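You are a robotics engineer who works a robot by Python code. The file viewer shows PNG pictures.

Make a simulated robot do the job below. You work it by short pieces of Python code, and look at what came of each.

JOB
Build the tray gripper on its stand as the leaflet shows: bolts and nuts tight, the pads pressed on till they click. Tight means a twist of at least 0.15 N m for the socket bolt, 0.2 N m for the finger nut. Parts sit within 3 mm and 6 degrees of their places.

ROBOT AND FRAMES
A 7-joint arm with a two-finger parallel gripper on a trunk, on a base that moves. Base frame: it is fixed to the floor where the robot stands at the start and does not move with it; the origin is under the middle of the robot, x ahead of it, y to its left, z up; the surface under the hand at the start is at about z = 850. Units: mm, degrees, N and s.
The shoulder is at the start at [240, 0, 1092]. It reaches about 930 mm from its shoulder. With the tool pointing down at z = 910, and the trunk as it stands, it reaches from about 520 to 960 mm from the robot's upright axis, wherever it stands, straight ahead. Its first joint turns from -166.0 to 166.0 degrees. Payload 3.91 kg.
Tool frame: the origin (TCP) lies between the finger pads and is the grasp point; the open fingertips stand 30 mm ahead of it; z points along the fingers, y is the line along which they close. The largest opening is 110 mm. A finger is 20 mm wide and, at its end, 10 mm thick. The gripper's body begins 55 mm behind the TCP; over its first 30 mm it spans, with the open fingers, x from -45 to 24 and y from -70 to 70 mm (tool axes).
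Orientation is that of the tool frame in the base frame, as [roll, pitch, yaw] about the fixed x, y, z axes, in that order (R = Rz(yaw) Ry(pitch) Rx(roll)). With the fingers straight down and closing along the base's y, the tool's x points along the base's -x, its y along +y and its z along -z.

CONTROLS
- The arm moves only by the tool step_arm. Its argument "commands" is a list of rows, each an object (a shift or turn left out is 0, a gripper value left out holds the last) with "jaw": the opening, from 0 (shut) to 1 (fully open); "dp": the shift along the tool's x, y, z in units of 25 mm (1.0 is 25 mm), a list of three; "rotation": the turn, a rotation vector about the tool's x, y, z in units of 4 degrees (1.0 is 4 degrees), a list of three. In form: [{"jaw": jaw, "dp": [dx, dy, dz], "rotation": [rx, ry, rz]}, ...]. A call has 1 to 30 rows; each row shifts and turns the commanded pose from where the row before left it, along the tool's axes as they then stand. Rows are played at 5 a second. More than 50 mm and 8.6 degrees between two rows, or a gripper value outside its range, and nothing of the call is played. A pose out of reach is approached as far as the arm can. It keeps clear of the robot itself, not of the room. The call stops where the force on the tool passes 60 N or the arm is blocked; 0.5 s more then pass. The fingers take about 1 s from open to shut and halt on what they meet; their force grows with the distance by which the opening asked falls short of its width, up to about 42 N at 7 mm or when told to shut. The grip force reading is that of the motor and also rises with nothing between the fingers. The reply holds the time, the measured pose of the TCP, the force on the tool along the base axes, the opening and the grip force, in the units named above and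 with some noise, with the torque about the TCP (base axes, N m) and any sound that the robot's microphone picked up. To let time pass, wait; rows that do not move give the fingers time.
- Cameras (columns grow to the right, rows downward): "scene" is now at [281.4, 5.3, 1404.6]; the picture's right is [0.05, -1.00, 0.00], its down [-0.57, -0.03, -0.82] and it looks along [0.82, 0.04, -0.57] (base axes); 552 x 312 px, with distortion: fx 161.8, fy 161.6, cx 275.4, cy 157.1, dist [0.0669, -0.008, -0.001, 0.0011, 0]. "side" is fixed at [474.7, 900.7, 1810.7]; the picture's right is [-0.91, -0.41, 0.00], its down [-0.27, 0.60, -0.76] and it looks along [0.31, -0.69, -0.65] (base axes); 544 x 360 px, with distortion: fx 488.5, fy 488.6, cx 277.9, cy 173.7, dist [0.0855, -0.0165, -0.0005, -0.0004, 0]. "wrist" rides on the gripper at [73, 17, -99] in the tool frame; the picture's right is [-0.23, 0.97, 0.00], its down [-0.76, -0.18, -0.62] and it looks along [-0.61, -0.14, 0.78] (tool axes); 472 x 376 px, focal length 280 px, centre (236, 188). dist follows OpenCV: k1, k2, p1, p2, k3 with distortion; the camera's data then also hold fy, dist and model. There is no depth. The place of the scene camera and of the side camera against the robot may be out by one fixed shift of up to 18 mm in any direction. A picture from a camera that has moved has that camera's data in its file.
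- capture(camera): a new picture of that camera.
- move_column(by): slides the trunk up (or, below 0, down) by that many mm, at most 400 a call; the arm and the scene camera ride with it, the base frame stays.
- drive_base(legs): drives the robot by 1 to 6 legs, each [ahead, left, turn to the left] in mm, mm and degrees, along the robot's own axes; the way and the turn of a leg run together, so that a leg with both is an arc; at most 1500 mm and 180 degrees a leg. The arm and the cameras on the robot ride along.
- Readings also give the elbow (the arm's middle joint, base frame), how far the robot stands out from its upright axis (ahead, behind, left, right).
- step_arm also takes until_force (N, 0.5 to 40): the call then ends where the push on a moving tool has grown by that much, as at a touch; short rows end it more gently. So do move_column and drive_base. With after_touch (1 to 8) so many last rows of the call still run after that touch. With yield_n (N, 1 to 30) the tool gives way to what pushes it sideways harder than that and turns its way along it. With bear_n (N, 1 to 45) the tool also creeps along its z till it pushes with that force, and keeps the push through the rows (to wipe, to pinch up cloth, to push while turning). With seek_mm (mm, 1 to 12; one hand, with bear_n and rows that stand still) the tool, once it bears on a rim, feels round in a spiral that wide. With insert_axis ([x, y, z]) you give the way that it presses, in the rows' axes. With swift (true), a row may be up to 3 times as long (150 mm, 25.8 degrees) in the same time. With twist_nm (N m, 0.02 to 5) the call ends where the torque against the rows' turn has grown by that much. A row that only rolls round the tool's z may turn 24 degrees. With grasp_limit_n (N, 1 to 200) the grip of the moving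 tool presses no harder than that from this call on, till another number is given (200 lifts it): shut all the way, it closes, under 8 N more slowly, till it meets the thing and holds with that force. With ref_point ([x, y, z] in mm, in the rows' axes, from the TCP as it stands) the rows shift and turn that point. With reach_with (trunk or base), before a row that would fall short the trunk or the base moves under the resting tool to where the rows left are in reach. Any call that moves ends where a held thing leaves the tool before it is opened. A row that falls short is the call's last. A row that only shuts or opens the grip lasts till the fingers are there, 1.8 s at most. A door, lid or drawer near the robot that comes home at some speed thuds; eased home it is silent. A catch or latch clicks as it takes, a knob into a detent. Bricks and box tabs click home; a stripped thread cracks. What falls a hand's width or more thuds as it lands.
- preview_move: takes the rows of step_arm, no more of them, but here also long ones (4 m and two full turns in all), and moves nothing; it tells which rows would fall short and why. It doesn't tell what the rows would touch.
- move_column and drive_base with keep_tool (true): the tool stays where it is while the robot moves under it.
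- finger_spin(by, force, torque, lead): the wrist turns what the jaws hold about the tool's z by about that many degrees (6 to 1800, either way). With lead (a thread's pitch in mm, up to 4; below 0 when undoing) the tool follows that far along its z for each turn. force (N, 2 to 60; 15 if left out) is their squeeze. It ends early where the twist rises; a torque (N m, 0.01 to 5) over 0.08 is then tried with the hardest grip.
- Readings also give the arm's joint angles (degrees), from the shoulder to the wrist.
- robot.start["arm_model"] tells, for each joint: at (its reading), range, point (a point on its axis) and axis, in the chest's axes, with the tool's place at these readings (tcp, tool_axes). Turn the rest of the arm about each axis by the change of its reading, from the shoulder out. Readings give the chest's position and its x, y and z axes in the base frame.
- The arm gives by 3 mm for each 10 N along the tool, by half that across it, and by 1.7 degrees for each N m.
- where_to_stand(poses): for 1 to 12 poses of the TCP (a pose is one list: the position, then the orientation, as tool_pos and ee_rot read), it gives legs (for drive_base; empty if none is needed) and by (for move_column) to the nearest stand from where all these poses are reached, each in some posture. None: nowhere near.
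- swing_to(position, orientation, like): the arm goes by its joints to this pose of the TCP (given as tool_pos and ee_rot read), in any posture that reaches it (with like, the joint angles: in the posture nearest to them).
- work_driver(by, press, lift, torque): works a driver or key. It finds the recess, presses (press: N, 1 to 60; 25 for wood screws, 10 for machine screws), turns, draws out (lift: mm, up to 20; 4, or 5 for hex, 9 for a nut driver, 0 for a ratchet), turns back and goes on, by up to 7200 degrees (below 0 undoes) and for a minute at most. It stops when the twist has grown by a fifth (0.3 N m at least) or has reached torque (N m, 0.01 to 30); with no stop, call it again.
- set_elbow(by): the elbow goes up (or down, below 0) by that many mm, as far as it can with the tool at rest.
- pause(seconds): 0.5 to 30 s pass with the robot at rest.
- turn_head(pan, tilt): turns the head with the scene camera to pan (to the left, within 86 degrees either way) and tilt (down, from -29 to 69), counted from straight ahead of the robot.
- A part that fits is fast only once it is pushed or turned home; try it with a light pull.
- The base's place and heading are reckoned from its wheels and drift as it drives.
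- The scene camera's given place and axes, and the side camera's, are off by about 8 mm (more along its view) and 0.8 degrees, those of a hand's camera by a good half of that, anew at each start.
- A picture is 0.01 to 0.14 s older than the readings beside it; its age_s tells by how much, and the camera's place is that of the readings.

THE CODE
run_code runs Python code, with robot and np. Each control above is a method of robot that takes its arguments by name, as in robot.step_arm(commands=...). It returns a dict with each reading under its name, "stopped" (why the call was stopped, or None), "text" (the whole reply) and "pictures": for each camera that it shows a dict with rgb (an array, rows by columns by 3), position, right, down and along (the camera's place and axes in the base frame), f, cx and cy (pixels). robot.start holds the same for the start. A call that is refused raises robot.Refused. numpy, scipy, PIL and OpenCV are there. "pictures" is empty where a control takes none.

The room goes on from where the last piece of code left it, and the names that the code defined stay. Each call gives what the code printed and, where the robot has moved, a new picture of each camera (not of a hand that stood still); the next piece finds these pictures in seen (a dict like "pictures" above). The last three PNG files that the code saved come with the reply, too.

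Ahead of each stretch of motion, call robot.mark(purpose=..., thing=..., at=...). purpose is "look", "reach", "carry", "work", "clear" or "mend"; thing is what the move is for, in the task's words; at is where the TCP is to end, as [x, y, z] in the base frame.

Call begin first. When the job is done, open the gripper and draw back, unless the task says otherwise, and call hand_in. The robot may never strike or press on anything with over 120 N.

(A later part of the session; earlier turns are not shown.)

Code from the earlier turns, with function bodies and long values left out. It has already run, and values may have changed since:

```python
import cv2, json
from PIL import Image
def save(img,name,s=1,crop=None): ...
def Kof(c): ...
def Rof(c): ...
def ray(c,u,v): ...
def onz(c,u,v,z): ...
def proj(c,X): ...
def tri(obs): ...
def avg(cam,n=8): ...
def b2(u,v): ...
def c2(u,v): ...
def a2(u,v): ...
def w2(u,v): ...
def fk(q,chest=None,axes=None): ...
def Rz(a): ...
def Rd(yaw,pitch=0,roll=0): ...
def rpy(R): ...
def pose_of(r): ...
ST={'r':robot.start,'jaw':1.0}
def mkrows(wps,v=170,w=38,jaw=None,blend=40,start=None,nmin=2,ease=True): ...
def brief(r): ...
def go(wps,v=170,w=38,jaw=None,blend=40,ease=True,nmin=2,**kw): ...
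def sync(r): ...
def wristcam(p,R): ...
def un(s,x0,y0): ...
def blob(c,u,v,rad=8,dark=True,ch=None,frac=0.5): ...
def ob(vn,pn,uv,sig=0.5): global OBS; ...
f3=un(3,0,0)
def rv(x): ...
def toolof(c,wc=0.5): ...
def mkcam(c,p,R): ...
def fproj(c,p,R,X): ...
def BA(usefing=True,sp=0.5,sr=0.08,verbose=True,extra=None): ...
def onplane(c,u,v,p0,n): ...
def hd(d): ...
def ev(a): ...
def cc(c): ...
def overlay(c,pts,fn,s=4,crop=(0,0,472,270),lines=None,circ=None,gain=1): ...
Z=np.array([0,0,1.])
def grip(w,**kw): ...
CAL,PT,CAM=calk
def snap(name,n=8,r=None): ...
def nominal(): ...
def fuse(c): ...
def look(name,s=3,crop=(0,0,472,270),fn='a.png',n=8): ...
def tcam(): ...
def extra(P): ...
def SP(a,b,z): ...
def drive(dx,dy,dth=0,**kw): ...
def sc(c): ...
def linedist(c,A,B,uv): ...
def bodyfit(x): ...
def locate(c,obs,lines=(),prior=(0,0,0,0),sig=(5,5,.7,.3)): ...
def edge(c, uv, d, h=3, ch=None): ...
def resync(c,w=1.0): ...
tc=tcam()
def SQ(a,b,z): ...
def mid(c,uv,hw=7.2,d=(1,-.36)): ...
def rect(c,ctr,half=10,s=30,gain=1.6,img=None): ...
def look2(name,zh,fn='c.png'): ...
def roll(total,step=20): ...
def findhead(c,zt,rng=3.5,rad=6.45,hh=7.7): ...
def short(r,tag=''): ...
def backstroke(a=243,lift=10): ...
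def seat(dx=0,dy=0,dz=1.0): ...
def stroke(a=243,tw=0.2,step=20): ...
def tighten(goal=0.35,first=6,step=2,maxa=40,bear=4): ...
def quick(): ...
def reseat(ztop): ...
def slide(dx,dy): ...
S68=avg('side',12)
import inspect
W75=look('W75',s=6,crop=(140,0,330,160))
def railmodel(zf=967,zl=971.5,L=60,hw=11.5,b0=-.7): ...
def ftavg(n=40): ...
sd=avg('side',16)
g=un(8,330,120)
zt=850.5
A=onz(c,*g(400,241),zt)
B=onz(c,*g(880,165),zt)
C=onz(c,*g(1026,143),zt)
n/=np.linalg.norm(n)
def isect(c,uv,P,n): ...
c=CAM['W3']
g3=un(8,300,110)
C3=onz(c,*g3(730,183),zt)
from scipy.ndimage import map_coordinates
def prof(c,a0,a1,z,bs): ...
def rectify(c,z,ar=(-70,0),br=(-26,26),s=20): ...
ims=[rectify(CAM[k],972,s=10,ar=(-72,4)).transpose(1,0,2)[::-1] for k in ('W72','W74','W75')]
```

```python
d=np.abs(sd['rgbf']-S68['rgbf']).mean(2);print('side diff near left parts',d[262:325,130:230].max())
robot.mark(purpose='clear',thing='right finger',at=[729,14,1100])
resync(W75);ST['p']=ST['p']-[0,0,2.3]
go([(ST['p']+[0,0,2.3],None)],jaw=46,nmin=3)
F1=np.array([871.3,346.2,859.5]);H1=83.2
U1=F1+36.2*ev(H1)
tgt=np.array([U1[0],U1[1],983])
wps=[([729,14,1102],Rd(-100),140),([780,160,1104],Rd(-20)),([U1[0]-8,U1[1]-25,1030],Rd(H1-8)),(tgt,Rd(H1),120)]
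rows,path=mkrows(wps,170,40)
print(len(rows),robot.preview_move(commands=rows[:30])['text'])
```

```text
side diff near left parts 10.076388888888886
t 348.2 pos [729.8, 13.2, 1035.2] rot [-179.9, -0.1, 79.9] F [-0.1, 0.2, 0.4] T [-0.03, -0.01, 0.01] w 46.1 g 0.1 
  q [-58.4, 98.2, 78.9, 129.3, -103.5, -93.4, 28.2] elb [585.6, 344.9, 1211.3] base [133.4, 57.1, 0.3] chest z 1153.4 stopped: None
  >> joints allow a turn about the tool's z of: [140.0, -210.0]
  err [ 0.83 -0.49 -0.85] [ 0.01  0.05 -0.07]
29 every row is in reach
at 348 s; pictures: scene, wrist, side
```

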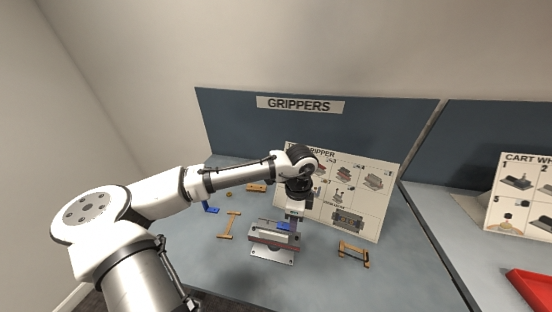

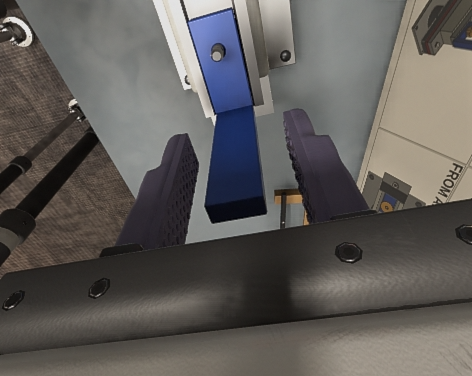

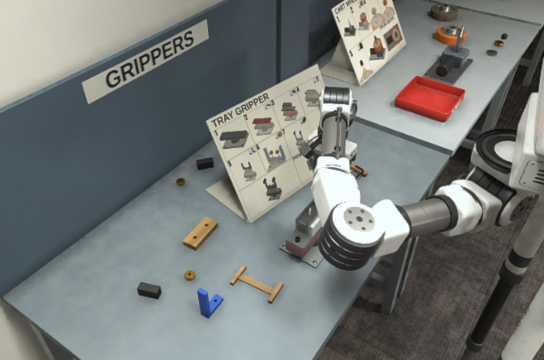

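```python
W76=look('W76',s=6,crop=(140,0,330,160),fn='b.png')
robot.mark(purpose='reach',thing='left finger',at=[float(U1[0]),float(U1[1]),917])
r=go(wps,170,40)
W77=look('W77')
def fingerlines(hole,h,zt=None):
    e=ev(h);n=ev(h+90);H=np.array(hole)
    top=[H+a*e+b*n for a,b in [(-16,-11),(32,-11),(32,11),(-16,11),(-16,-11)]]
    up=[H+a*e+b*n+Z*79.5 for a,b in [(32,-11),(41,-11),(41,11),(32,11),(32,-11)]]
    return [top,up]
overlay(W77,[F1],'a.png',s=5,crop=(110,0,370,200),lines=fingerlines(F1,H1))
```

```text
W76 tool fused [ 729.34   13.21 1035.68] vs cmd [ 0.36 -0.49 -0.37] [ 0.02  0.01 -0.1 ] reading-fused [ 0.46 -0.01 -0.48]
t 354.4 pos [876.3, 384.6, 979.3] rot [-180.0, -0.2, -96.8] F [-0.8, 0.8, 0.4] T [0.01, -0.02, -0.02] w 46.1 g 0.0 
  q [-71.1, 103.2, 101.6, 78.5, -105.7, -81.7, -87.9] elb [515.9, 382.6, 1229.2] base [133.4, 57.1, 0.3] chest z 1153.3 stopped: None
  >> joints allow a turn about the tool's z of: [260.0, -90.0]
  err [ 0.71  2.45 -3.7 ] [-0.2   0.02  0.  ]
W77 tool fused [875.95 385.22 980.3 ] vs cmd [ 0.36  3.07 -2.7 ] [-0.28  0.09  0.02] reading-fused [ 0.35 -0.62 -1.  ]
at 354 s; pictures: scene, wrist, side, b.png, a.png
```

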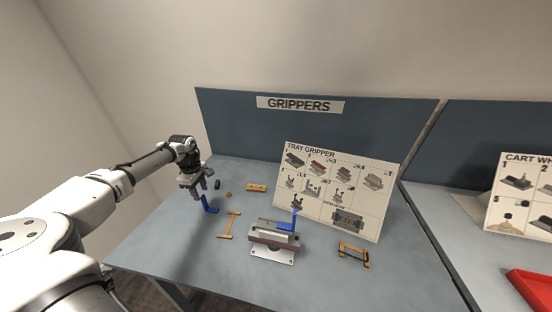

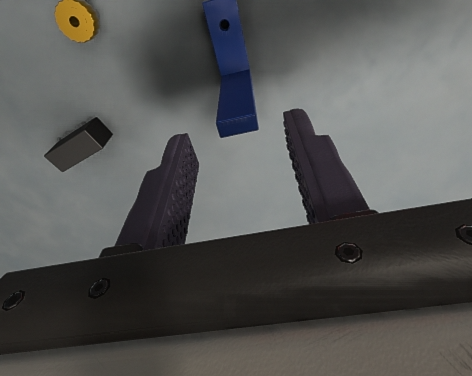

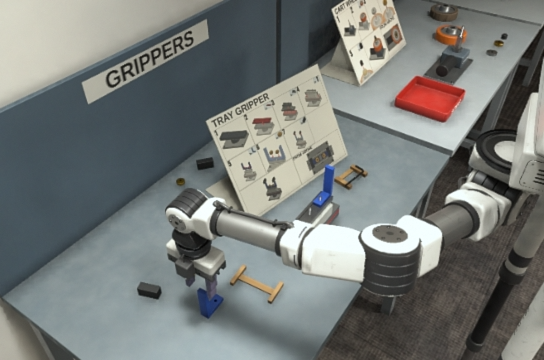

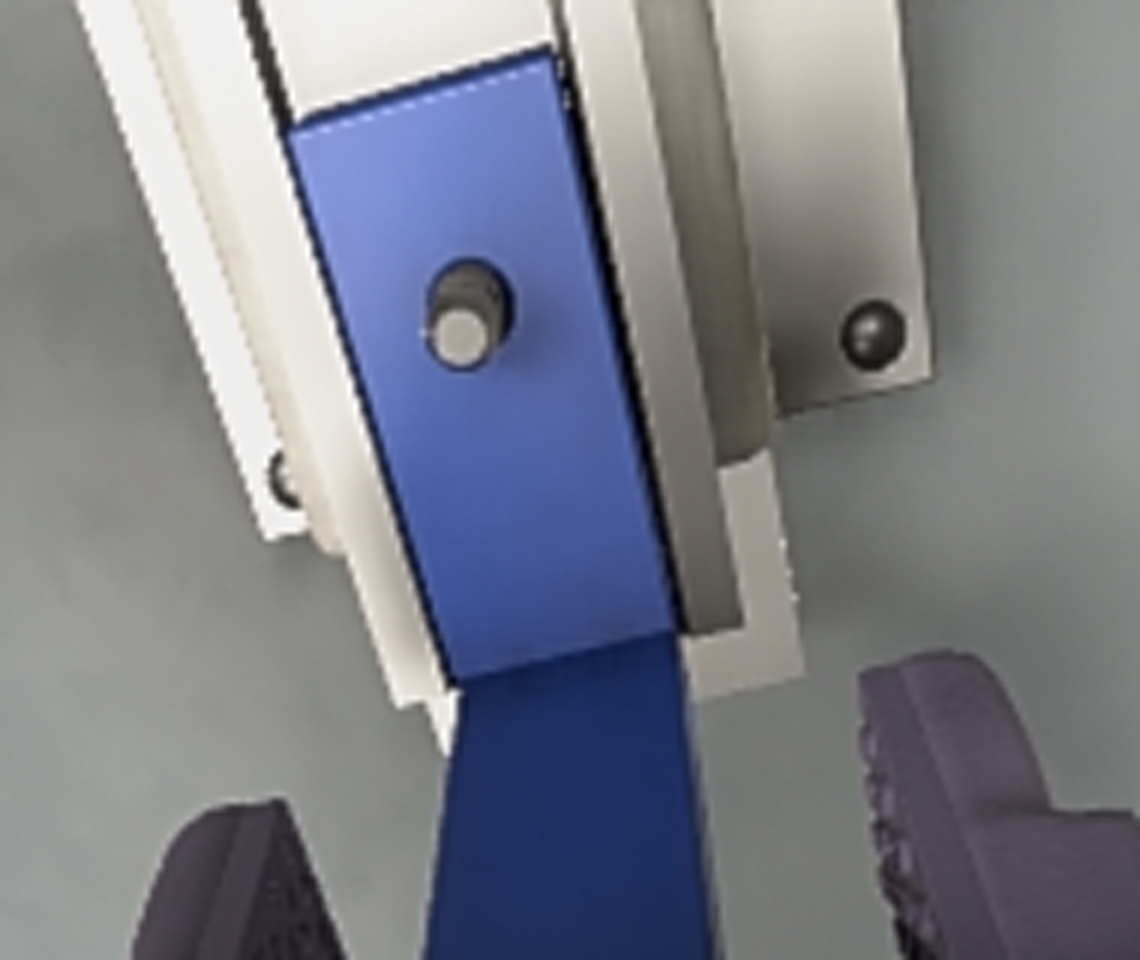

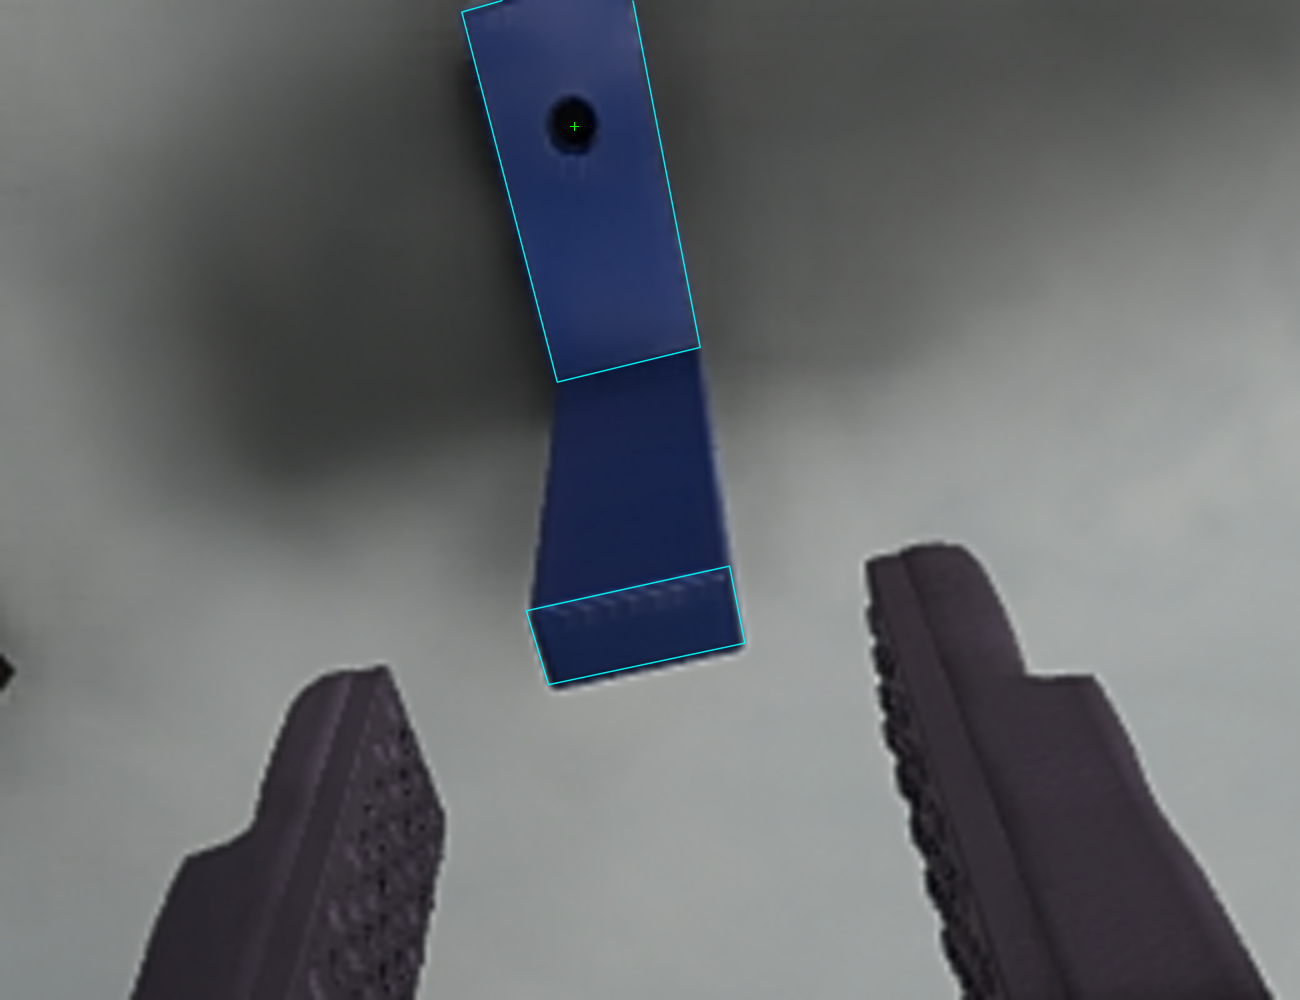

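```python
c=avg('wrist',24);W77['rgbf']=c['rgbf'];W77['rgb']=c['rgb']
overlay(W77,None,'a.png',s=12,crop=(30,105,130,185),gain=2.0)
overlay(W77,None,'b.png',s=12,crop=(40,0,120,60),gain=1.2)
sd=avg('side',24);save(sd['rgb'],'c.png',12,(275,155,375,245))
```

```text
at 354 s; pictures: a.png, b.png, c.png
```

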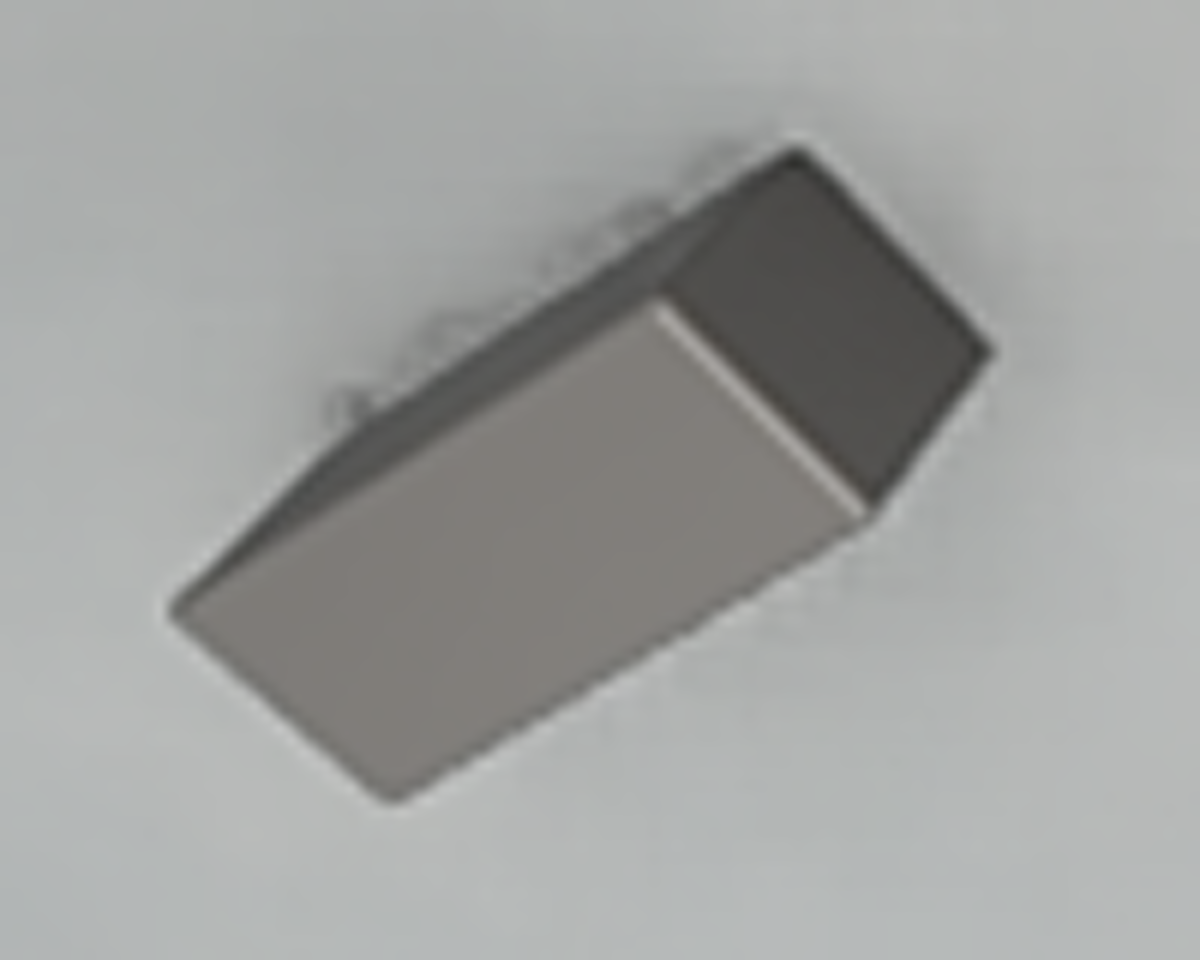

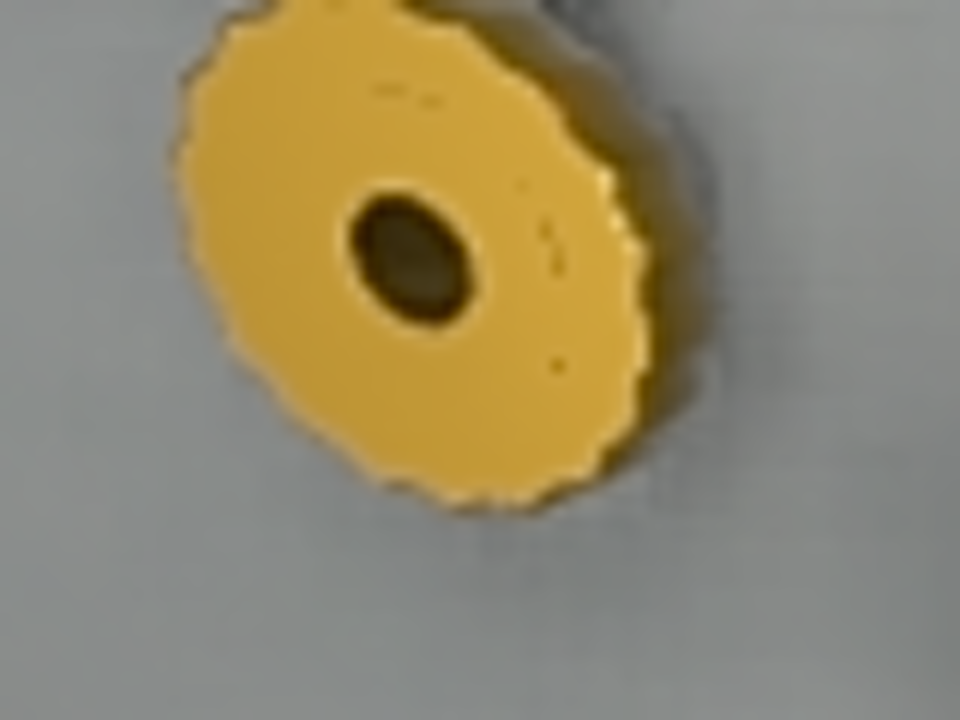

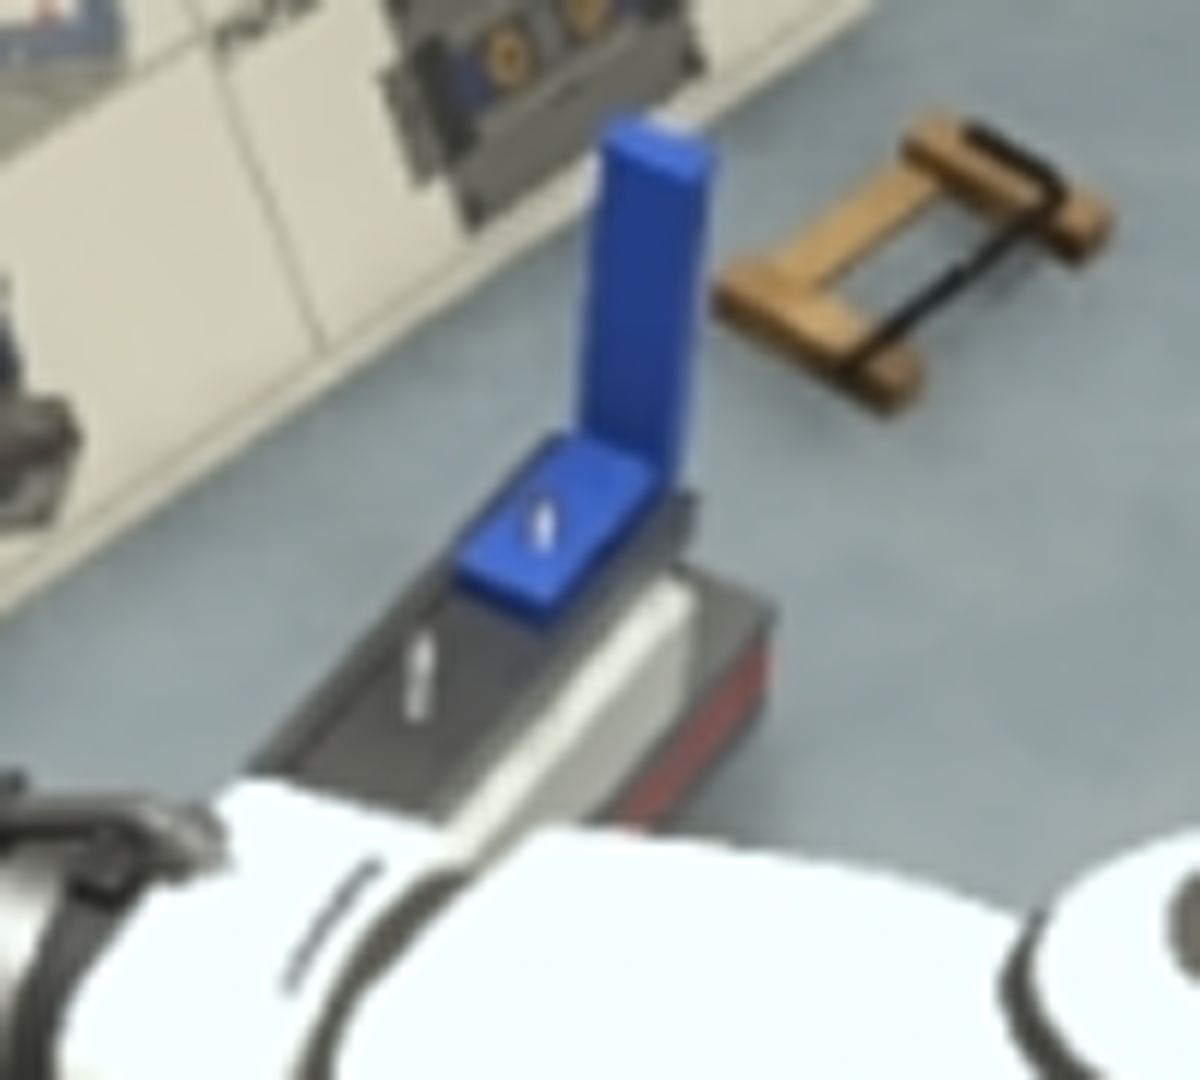

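```python
S77=sd
g=un(12,30,105)
for z in (871,873,875):
    P=[onz(W77,*g(*uv),z) for uv in [(165,610),(662,292),(878,515),(392,812)]]
    Bt=[onz(W77,*g(*uv),850.5) for uv in [(798,141),(997,350)]]
    print(z,np.mean(P,0),[round(np.linalg.norm(P[i]-P[i-1]),1) for i in range(4)],hd(P[0]-P[1]),hd(P[3]-P[2]),P[1]-Bt[0],P[2]-Bt[1])
g=un(12,40,0)
for z in (860.5,862.5):
    ce=onz(W77,*g(412,260),z);print(ce,[round(np.linalg.norm(onz(W77,*g(*uv),z)-ce),1) for uv in [(172,160),(235,358),(385,485),(530,508),(650,335),(610,175),(465,22),(232,12),(350,235),(470,290)]])
resync(W77,0.8)
r=go([([U1[0],U1[1],960],Rd(H1)),([U1[0],U1[1],917],Rd(H1))],v=90)
r=grip(0)
W78=look('W78')
FHt=W78['p']+W78['R']@np.array([36.2,-.46,57.6])
overlay(W78,[FHt],'a.png',s=5,crop=(110,0,370,240),lines=fingerlines(FHt,hd(-W78['R'][:,0])))
```

```text
871 [1026.57  388.63  871.  ] [np.float64(20.1), np.float64(50.7), np.float64(19.6), np.float64(50.9)] 9.590319833116475 10.155886255745703 [ 2.1  1.  20.5] [ 2.56  1.45 20.5 ]
873 [1024.9   387.97  873.  ] [np.float64(19.9), np.float64(50.2), np.float64(19.4), np.float64(50.4)] 9.590319833116473 10.15588625574569 [ 0.65  0.46 22.5 ] [ 1.14  0.73 22.5 ]
875 [1023.22  387.3   875.  ] [np.float64(19.7), np.float64(49.7), np.float64(19.2), np.float64(49.9)] 9.590319833116451 10.155886255745742 [-0.8  -0.07 24.5 ] [-0.27  0.01 24.5 ]
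[965.64 309.5  860.5 ] [np.float64(12.5), np.float64(12.8), np.float64(12.7), np.float64(12.8), np.float64(12.7), np.float64(13.1), np.float64(13.1), np.float64(12.9), np.float64(3.3), np.float64(3.1)]
[964.6 309.6 862.5] [np.float64(12.4), np.float64(12.7), np.float64(12.6), np.float64(12.7), np.float64(12.6), np.float64(12.9), np.float64(13.0), np.float64(12.7), np.float64(3.2), np.float64(3.1)]
t 356.0 pos [874.1, 381.8, 916.1] rot [-180.0, -0.2, -96.9] F [-0.1, -0.6, -0.2] T [0.0, -0.02, 0.01] w 46.1 g 0.0 
  q [-70.6, 98.7, 105.5, 79.4, -102.0, -76.6, -89.3] elb [516.3, 385.0, 1194.0] base [133.4, 57.1, 0.3] chest z 1152.9 stopped: None
  >> joints allow a turn about the tool's z of: [260.0, -80.0]
  err [-1.49 -0.35 -0.9 ] [-0.2   0.02 -0.1 ]
t 357.2 pos [873.8, 382.0, 915.9] rot [179.9, 0.0, -96.7] F [-0.1, 0.7, 0.8] T [0.01, 0.02, -0.02] w 21.4 g 42.2 
  q [-70.6, 98.8, 105.6, 79.6, -101.7, -76.5, -89.5] elb [519.8, 388.7, 1198.6] base [133.4, 57.1, 0.3] chest z 1152.9 stopped: None
  >> mean force: [-0.19, -0.04, 0.11]
  >> joints allow a turn about the tool's z of: [260.0, -80.0]
W78 tool fused [873.83 381.66 916.05] vs cmd [-1.75 -0.48 -0.95] [-0.02  0.09  0.05] reading-fused [-0.03  0.34 -0.15]
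at 357 s; pictures: scene, wrist, side, a.png
```

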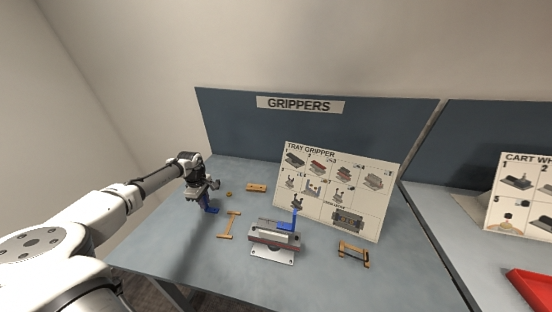

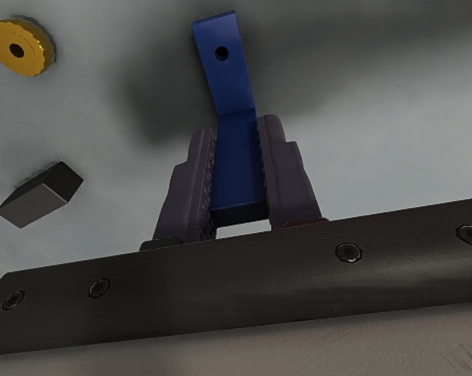

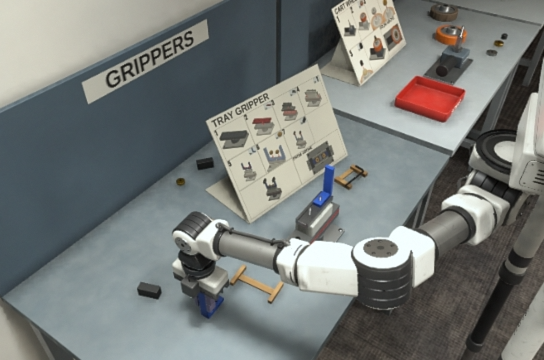

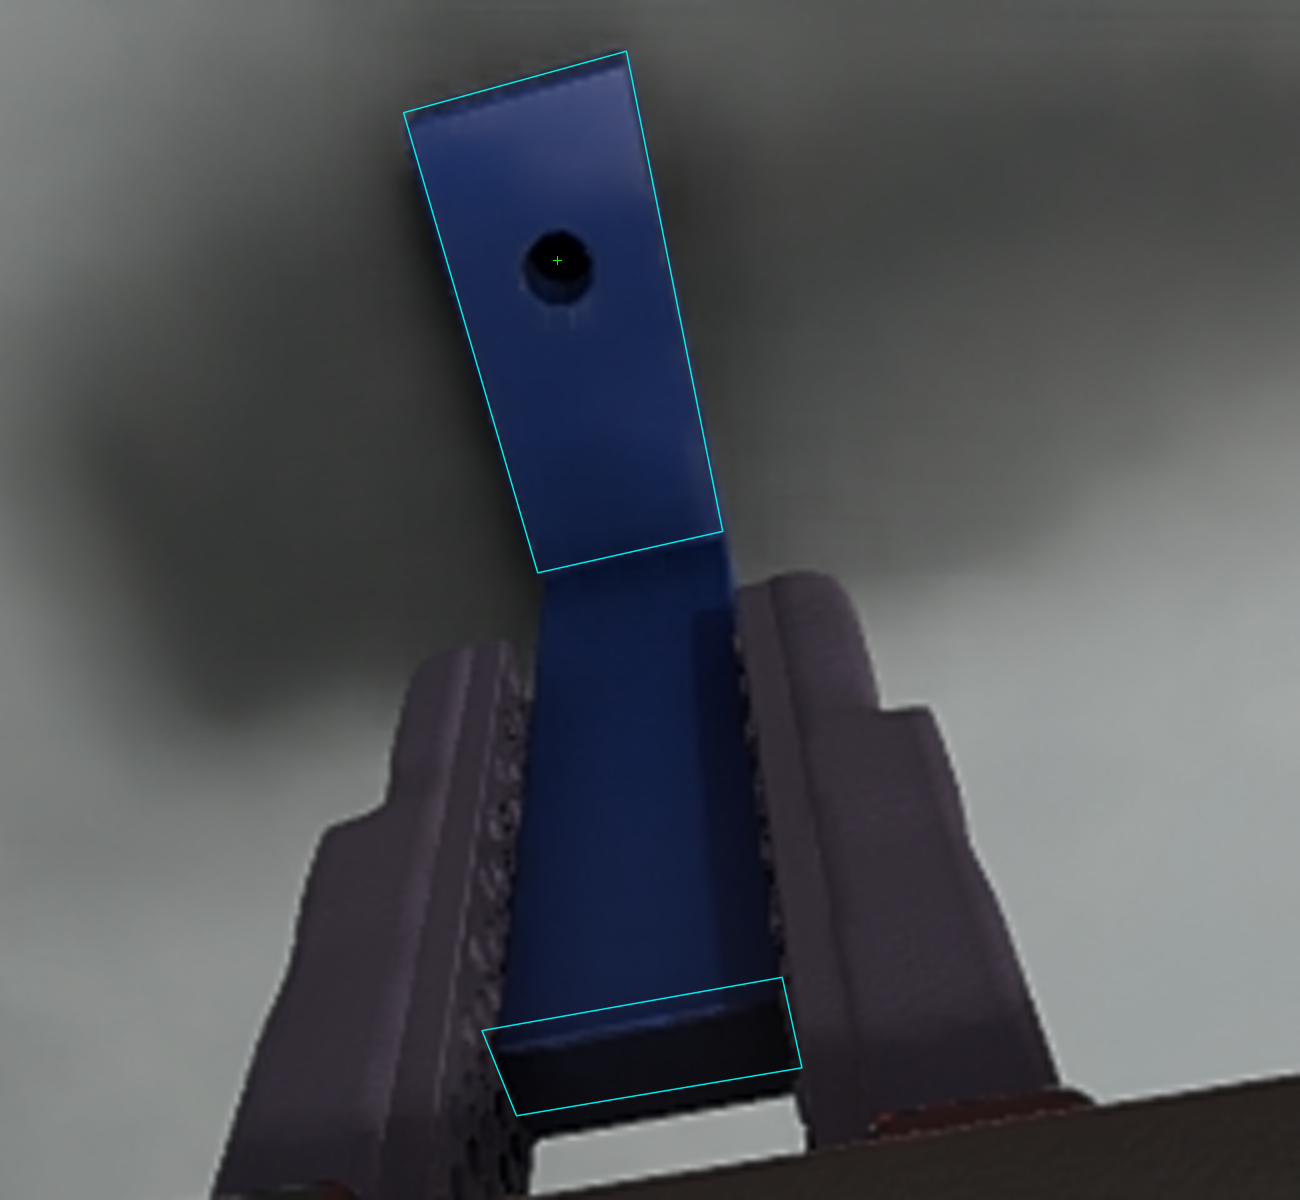

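```python
g=un(5,110,0)
Hh=onz(W78,*g(558.5,268),859.5);FH2=W78['R'].T@(Hh-W78['p']);print('FH2',FH2)
g6=un(6,140,0)
sr=[onz(CAM['W76'],*g6(461,336),990),onz(CAM['W75'],*g6(477,342),990)]
O=SQ(0,0,0);ea=SQ(1,0,0)-O;eb=SQ(0,1,0)-O
ab=lambda X:np.array([(X-O)@ea,(X-O)@eb,X[2]])
print([ab(x) for x in sr])
save(W78['rgb'],'b.png',12,(0,5,70,85))
SL=np.mean(sr,0)+48*ea
R=Rd(80)
tp=SL-R@FH2;tp[2]=990+3.5+9+FH2[2]
print(tp)
robot.mark(purpose='carry',thing='left finger onto its stud',at=[float(tp[0]),float(tp[1]),1035])
resync(W78,0.6)
p=ST['p'].copy()
r=go([(p+[0,0,45],None,110),([tp[0]+35,tp[1]+85,1068],Rd(80.5)),(tp+[1,6,8],R,130),(tp,R,40)],v=170,blend=35)
W79=look('W79',s=6,crop=(140,0,330,160))
Image.fromarray(rectify(W79,972,s=10,ar=(-4,72)).transpose(1,0,2)).save('c.png')
```

```text
FH2 [35.64 -0.41 56.57]
[array([-24.5 ,  -0.38, 990.  ]), array([-24.9 ,  -0.96, 990.  ])]
[ 748.48  132.69 1059.07]
t 360.5 pos [749.5, 131.3, 1059.7] rot [-179.7, 0.0, -100.1] F [-0.8, -0.2, -0.1] T [0.02, -0.01, 0.04] w 21.4 g 41.9 
  q [-75.8, 106.7, 80.4, 124.2, -109.0, -88.1, -129.2] elb [489.0, 385.5, 1263.8] base [133.4, 57.1, 0.3] chest z 1154.3 stopped: None
  >> joints allow a turn about the tool's z of: [300.0, -40.0]
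  err [ 1.02 -1.39  0.63] [-0.05 -0.3  -0.1 ]
W79 tool fused [ 749.05  131.61 1059.89] vs cmd [ 0.57 -1.08  0.83] [-0.08 -0.26 -0.14] reading-fused [ 0.45 -0.31 -0.19]
at 361 s; pictures: scene, wrist, side, b.png, a.png, c.png
```

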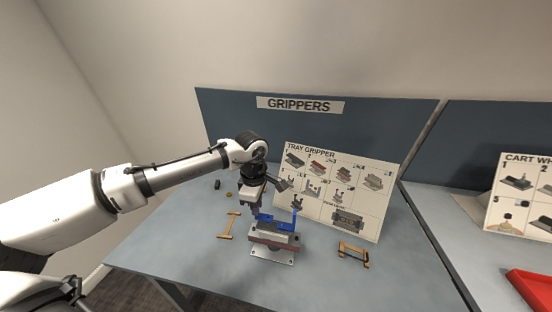

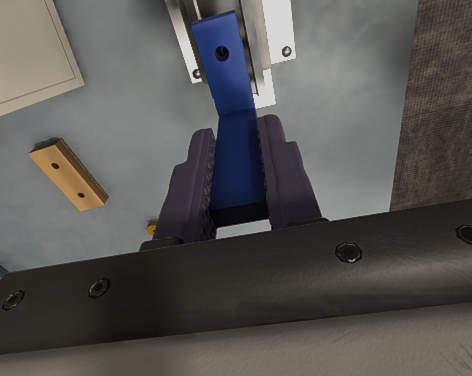

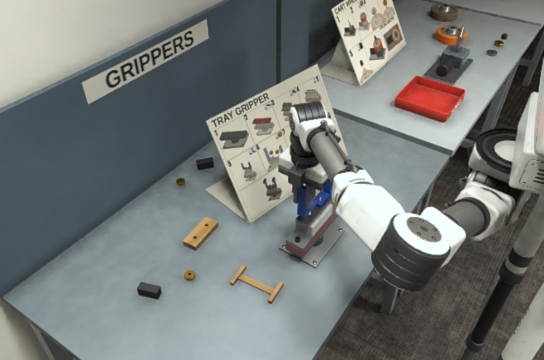

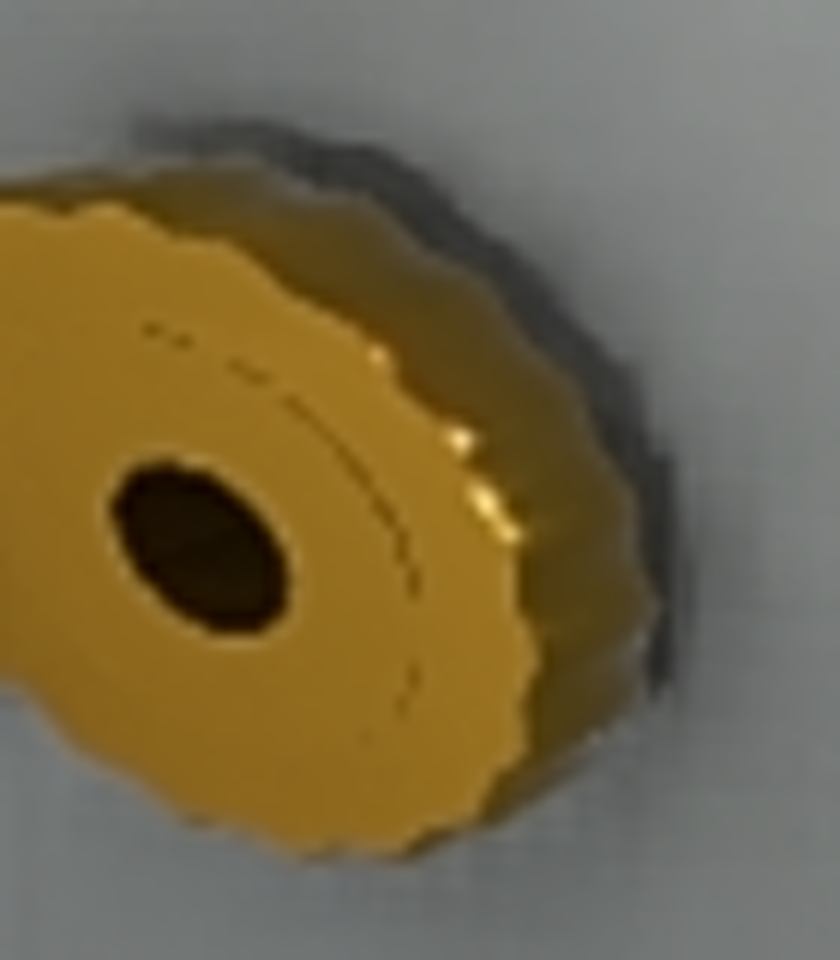

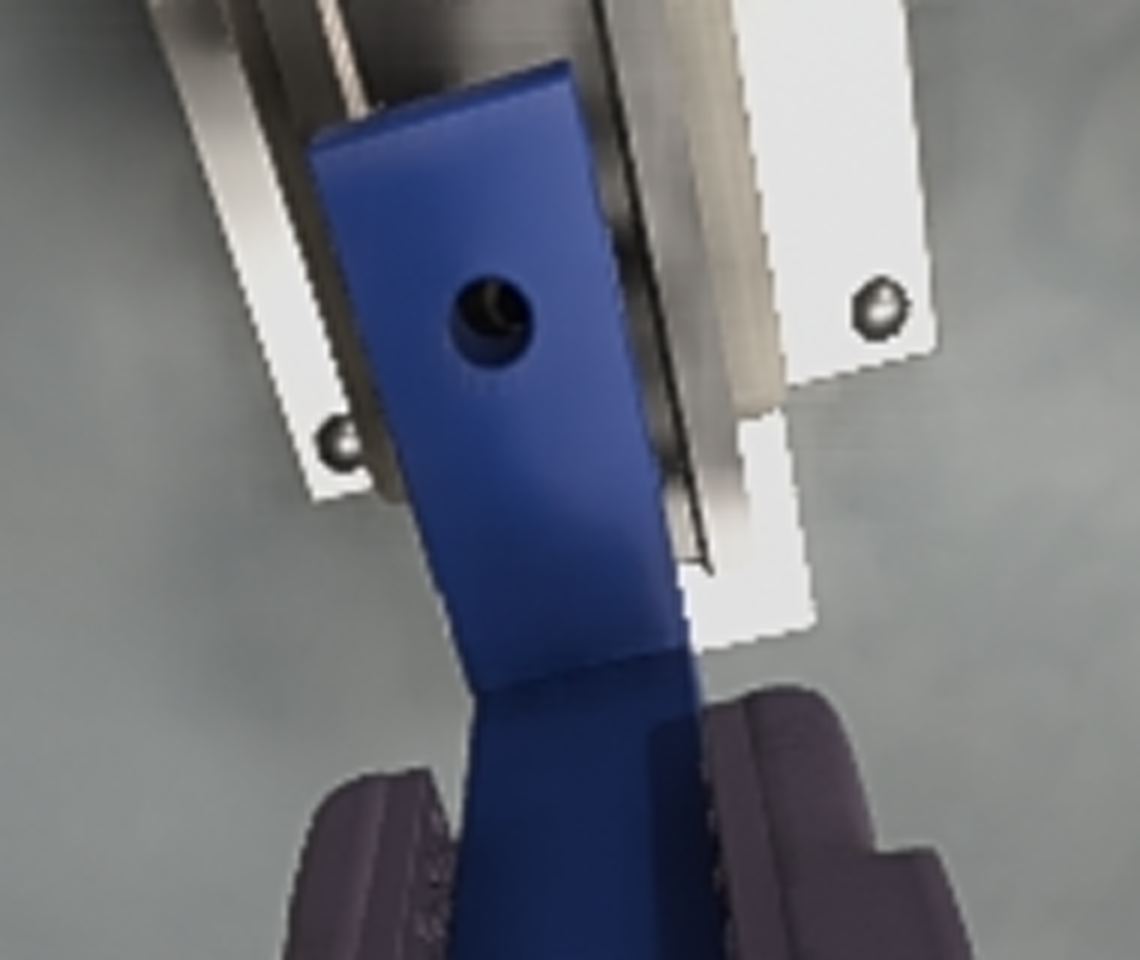

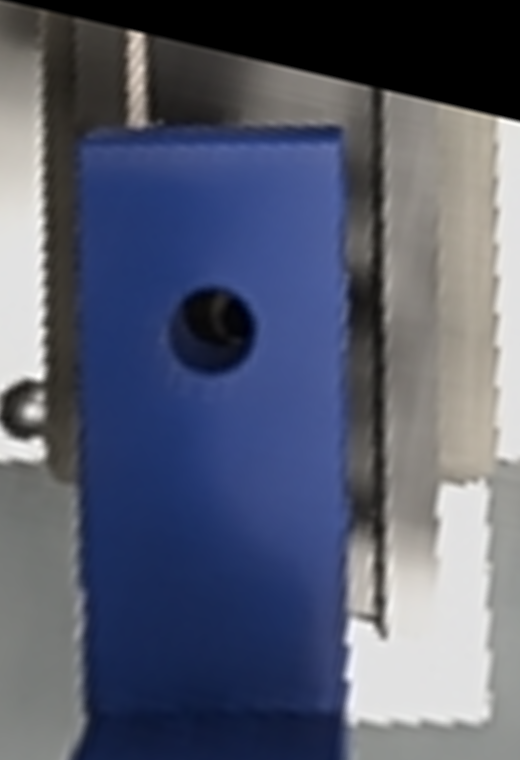

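```python
c=W79
Hh=onz(c,*g6(491,321.5),(c['p']+c['R']@FH2)[2]);print('hole',ab(Hh),'model',ab(c['p']+c['R']@FH2),'bottom',ab(c['p']+c['R']@(FH2+[0,0,9])))
print('stud',ab(onz(c,*g6(526,290),990)))
overlay(c,[SQ(23.5,-.4,990)],'a.png',s=24,crop=(205,35,245,70),circ=[(SQ(23.5,-.4,990),2.2),(SQ(23.5,-.4,989.2),3)],gain=2.5)
g=un(12,0,5);g2=un(12,40,0)
N1=tri([(W77,*g2(412,260)),(W78,*g(201,547))]);print(N1)
ce=onz(W78,*g(201,547),N1[0][2]);print([round(np.linalg.norm(onz(W78,*g(*uv),ce[2])-ce),1) for uv in [(125,205),(230,243),(378,350),(520,540),(540,660),(527,745),(478,825),(410,858),(305,858),(190,820)]])
for zb in (850.5,852.5,854.5): print(zb,[round(np.linalg.norm((onz(W78,*g(*uv),zb)-ce)[:2]),1) for uv in [(255,160),(372,198),(490,278),(575,378),(635,505),(662,605)]])
```

```text
hole [  22.3    -1.54 1003.35] model [  22.3    -1.6  1003.35] bottom [ 22.29  -1.64 994.35]
stud [ 23.29   0.87 990.  ]
(array([965.2 , 309.62, 861.34]), [array([0.08, 0.12]), array([-0.13, -0.15])])
[np.float64(12.7), np.float64(12.8), np.float64(12.9), np.float64(13.3), np.float64(13.0), np.float64(12.8), np.float64(13.0), np.float64(12.9), np.float64(12.6), np.float64(12.4)]
850.5 [np.float64(12.6), np.float64(12.6), np.float64(12.6), np.float64(12.4), np.float64(12.2), np.float64(12.7)]
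852.5 [np.float64(13.1), np.float64(13.5), np.float64(13.7), np.float64(13.7), np.float64(13.4), np.float64(13.6)]
854.5 [np.float64(13.7), np.float64(14.4), np.float64(14.9), np.float64(14.9), np.float64(14.6), np.float64(14.6)]
at 361 s; pictures: a.png
```

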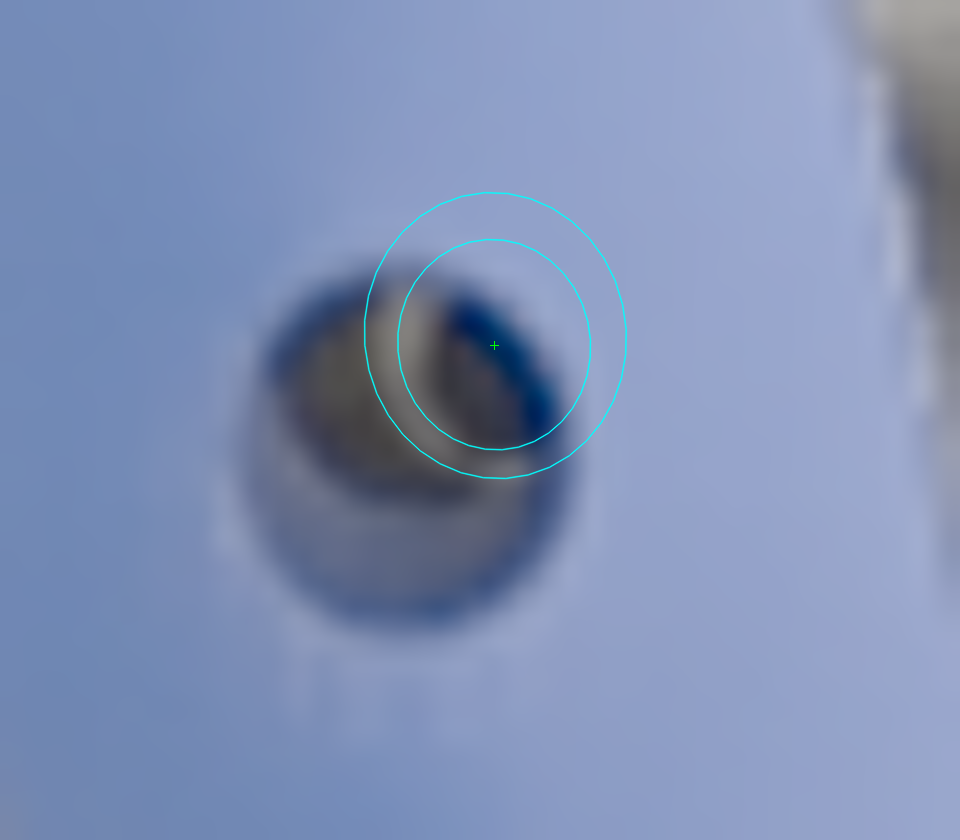

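```python
resync(W79)
p=ST['p']+1.3*ea+1.6*eb
r=go([(p+[0,0,-1.5],None,8),([p[0],p[1],1031],None,25)],v=25,blend=2,until_force=8)
W80=look('W80',s=6,crop=(140,0,330,160))
```

```text
t 363.4 pos [748.7, 132.8, 1034.1] rot [-179.7, 0.0, -100.1] F [0.2, 0.1, 0.8] T [0.02, 0.01, 0.0] w 21.4 g 42.0 
  q [-75.9, 105.8, 83.7, 125.4, -106.3, -85.6, -129.5] elb [487.2, 383.0, 1254.3] base [133.4, 57.1, 0.3] chest z 1152.1 stopped: stopped in row 10: the force on the tool changed by as much as was asked; the commanded pose now lies on the row's line, as far along as the tool got
  >> joints allow a turn about the tool's z of: [300.0, -40.0]
  >> stopped in row 10: the force on the tool changed by as much as was asked; the commanded pose now lies on the row's line, as far along as the tool got
  err [ 0.99 -0.37  3.1 ] [ 0.03 -0.04  0.04]
W80 tool fused [ 748.53  133.13 1033.9 ] vs cmd [-0.17  0.33 -0.2 ] [-0.06  0.04 -0.08] reading-fused [ 0.17 -0.33  0.2 ]
at 363 s; pictures: scene, wrist, side, a.png
```

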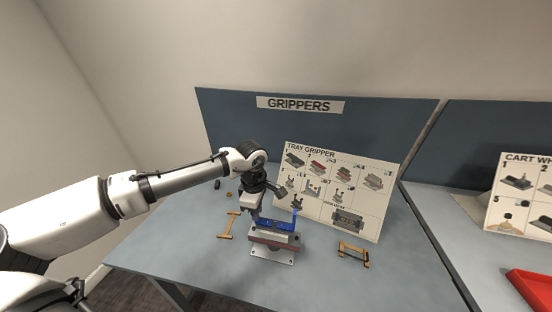

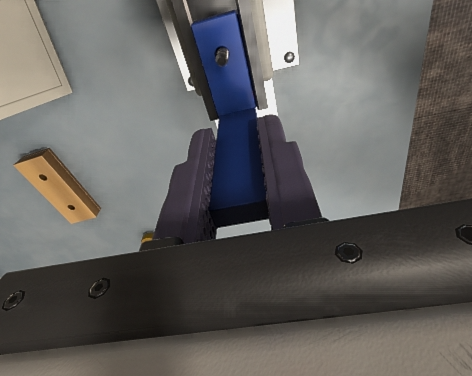

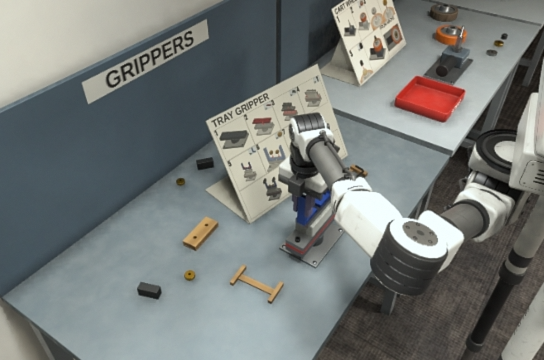

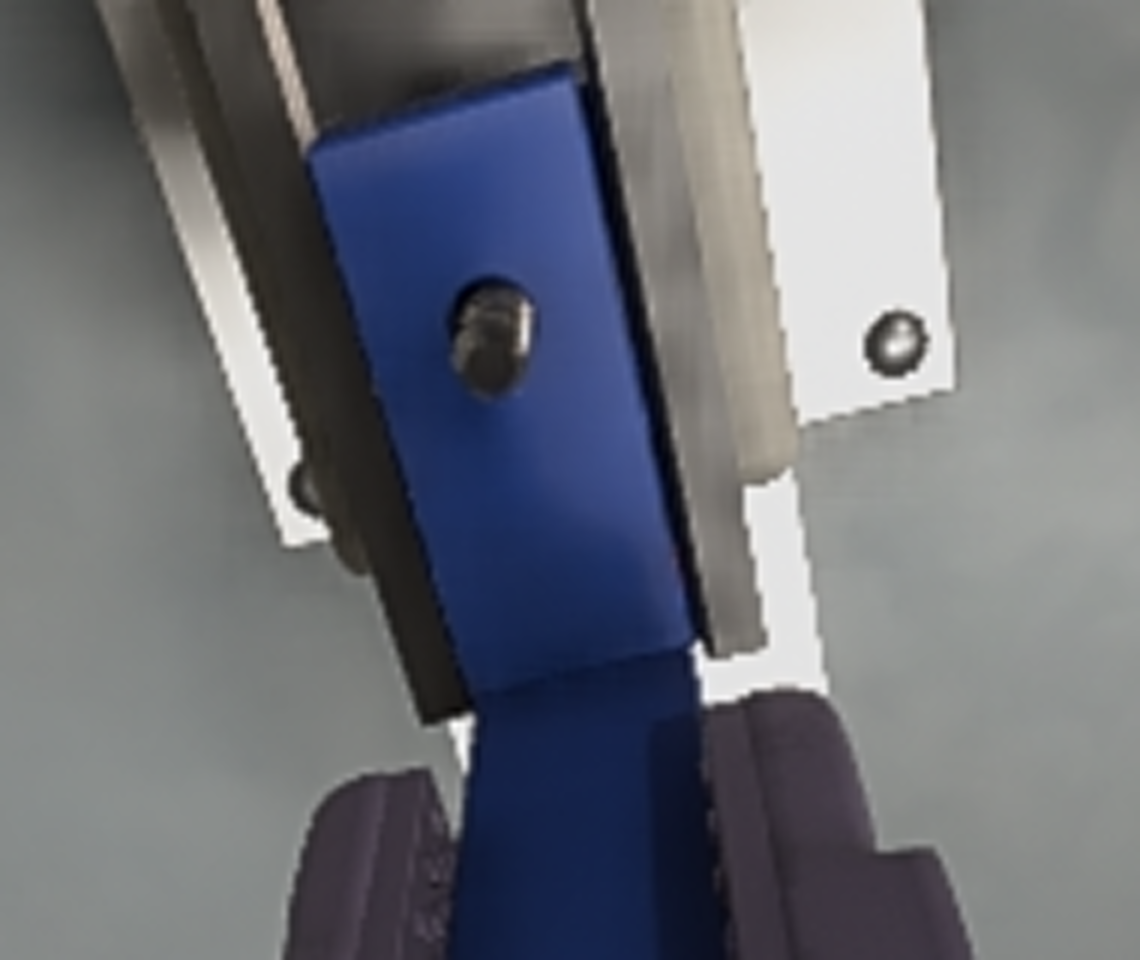

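```python
t=tcam() if callable(tcam) else tc
w=46.1
print('left inner front edge');
for uv in [(565,402),(548,520),(530,640),(515,725)]: print(onplane(t,*f3(*uv),np.array([0,-w/2,0]),np.array([0,1.,0])))
print('left inner back edge')
for uv in [(598,487),(585,580),(565,670),(553,730)]: print(onplane(t,*f3(*uv),np.array([0,-w/2,0]),np.array([0,1.,0])))
print('right outer')
for uv in [(912,335),(945,405),(990,405),(1020,480),(1060,555),(1103,632),(1135,640)]: print(onplane(t,*f3(*uv),np.array([10,0,0]),np.array([1.,0,0]))-[0,w/2,0])
print('left outer')
for uv in [(515,410),(483,497),(443,517),(420,585),(350,735),(305,760)]: print(onplane(t,*f3(*uv),np.array([10,0,0]),np.array([1.,0,0]))+[0,w/2,0])
save(S77['rgb'],'a.png',10,(155,215,255,320))
```

```text
left inner front edge
[ 10.1  -23.05  27.43]
[  6.13 -23.05  -0.48]
[  3.27 -23.05 -21.99]
[  2.13 -23.05 -34.61]
left inner back edge
[ -7.36 -23.05  27.95]
[ -8.82 -23.05   3.79]
[ -7.66 -23.05 -16.76]
[ -7.4  -23.05 -27.48]
right outer
[10.   10.01 24.84]
[10.   10.09  2.34]
[10.   15.31  0.08]
[ 10.    14.18 -17.22]
[ 10.    14.19 -30.97]
[ 10.    14.36 -42.22]
[ 10.    16.51 -43.77]
left outer
[10.   -9.02 28.71]
[10.   -8.93  2.75]
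[ 10.   -14.23  -0.48]
[ 10.   -13.35 -15.63]
[ 10.   -14.26 -39.74]
[ 10.   -18.42 -42.23]
at 363 s; pictures: a.png
```

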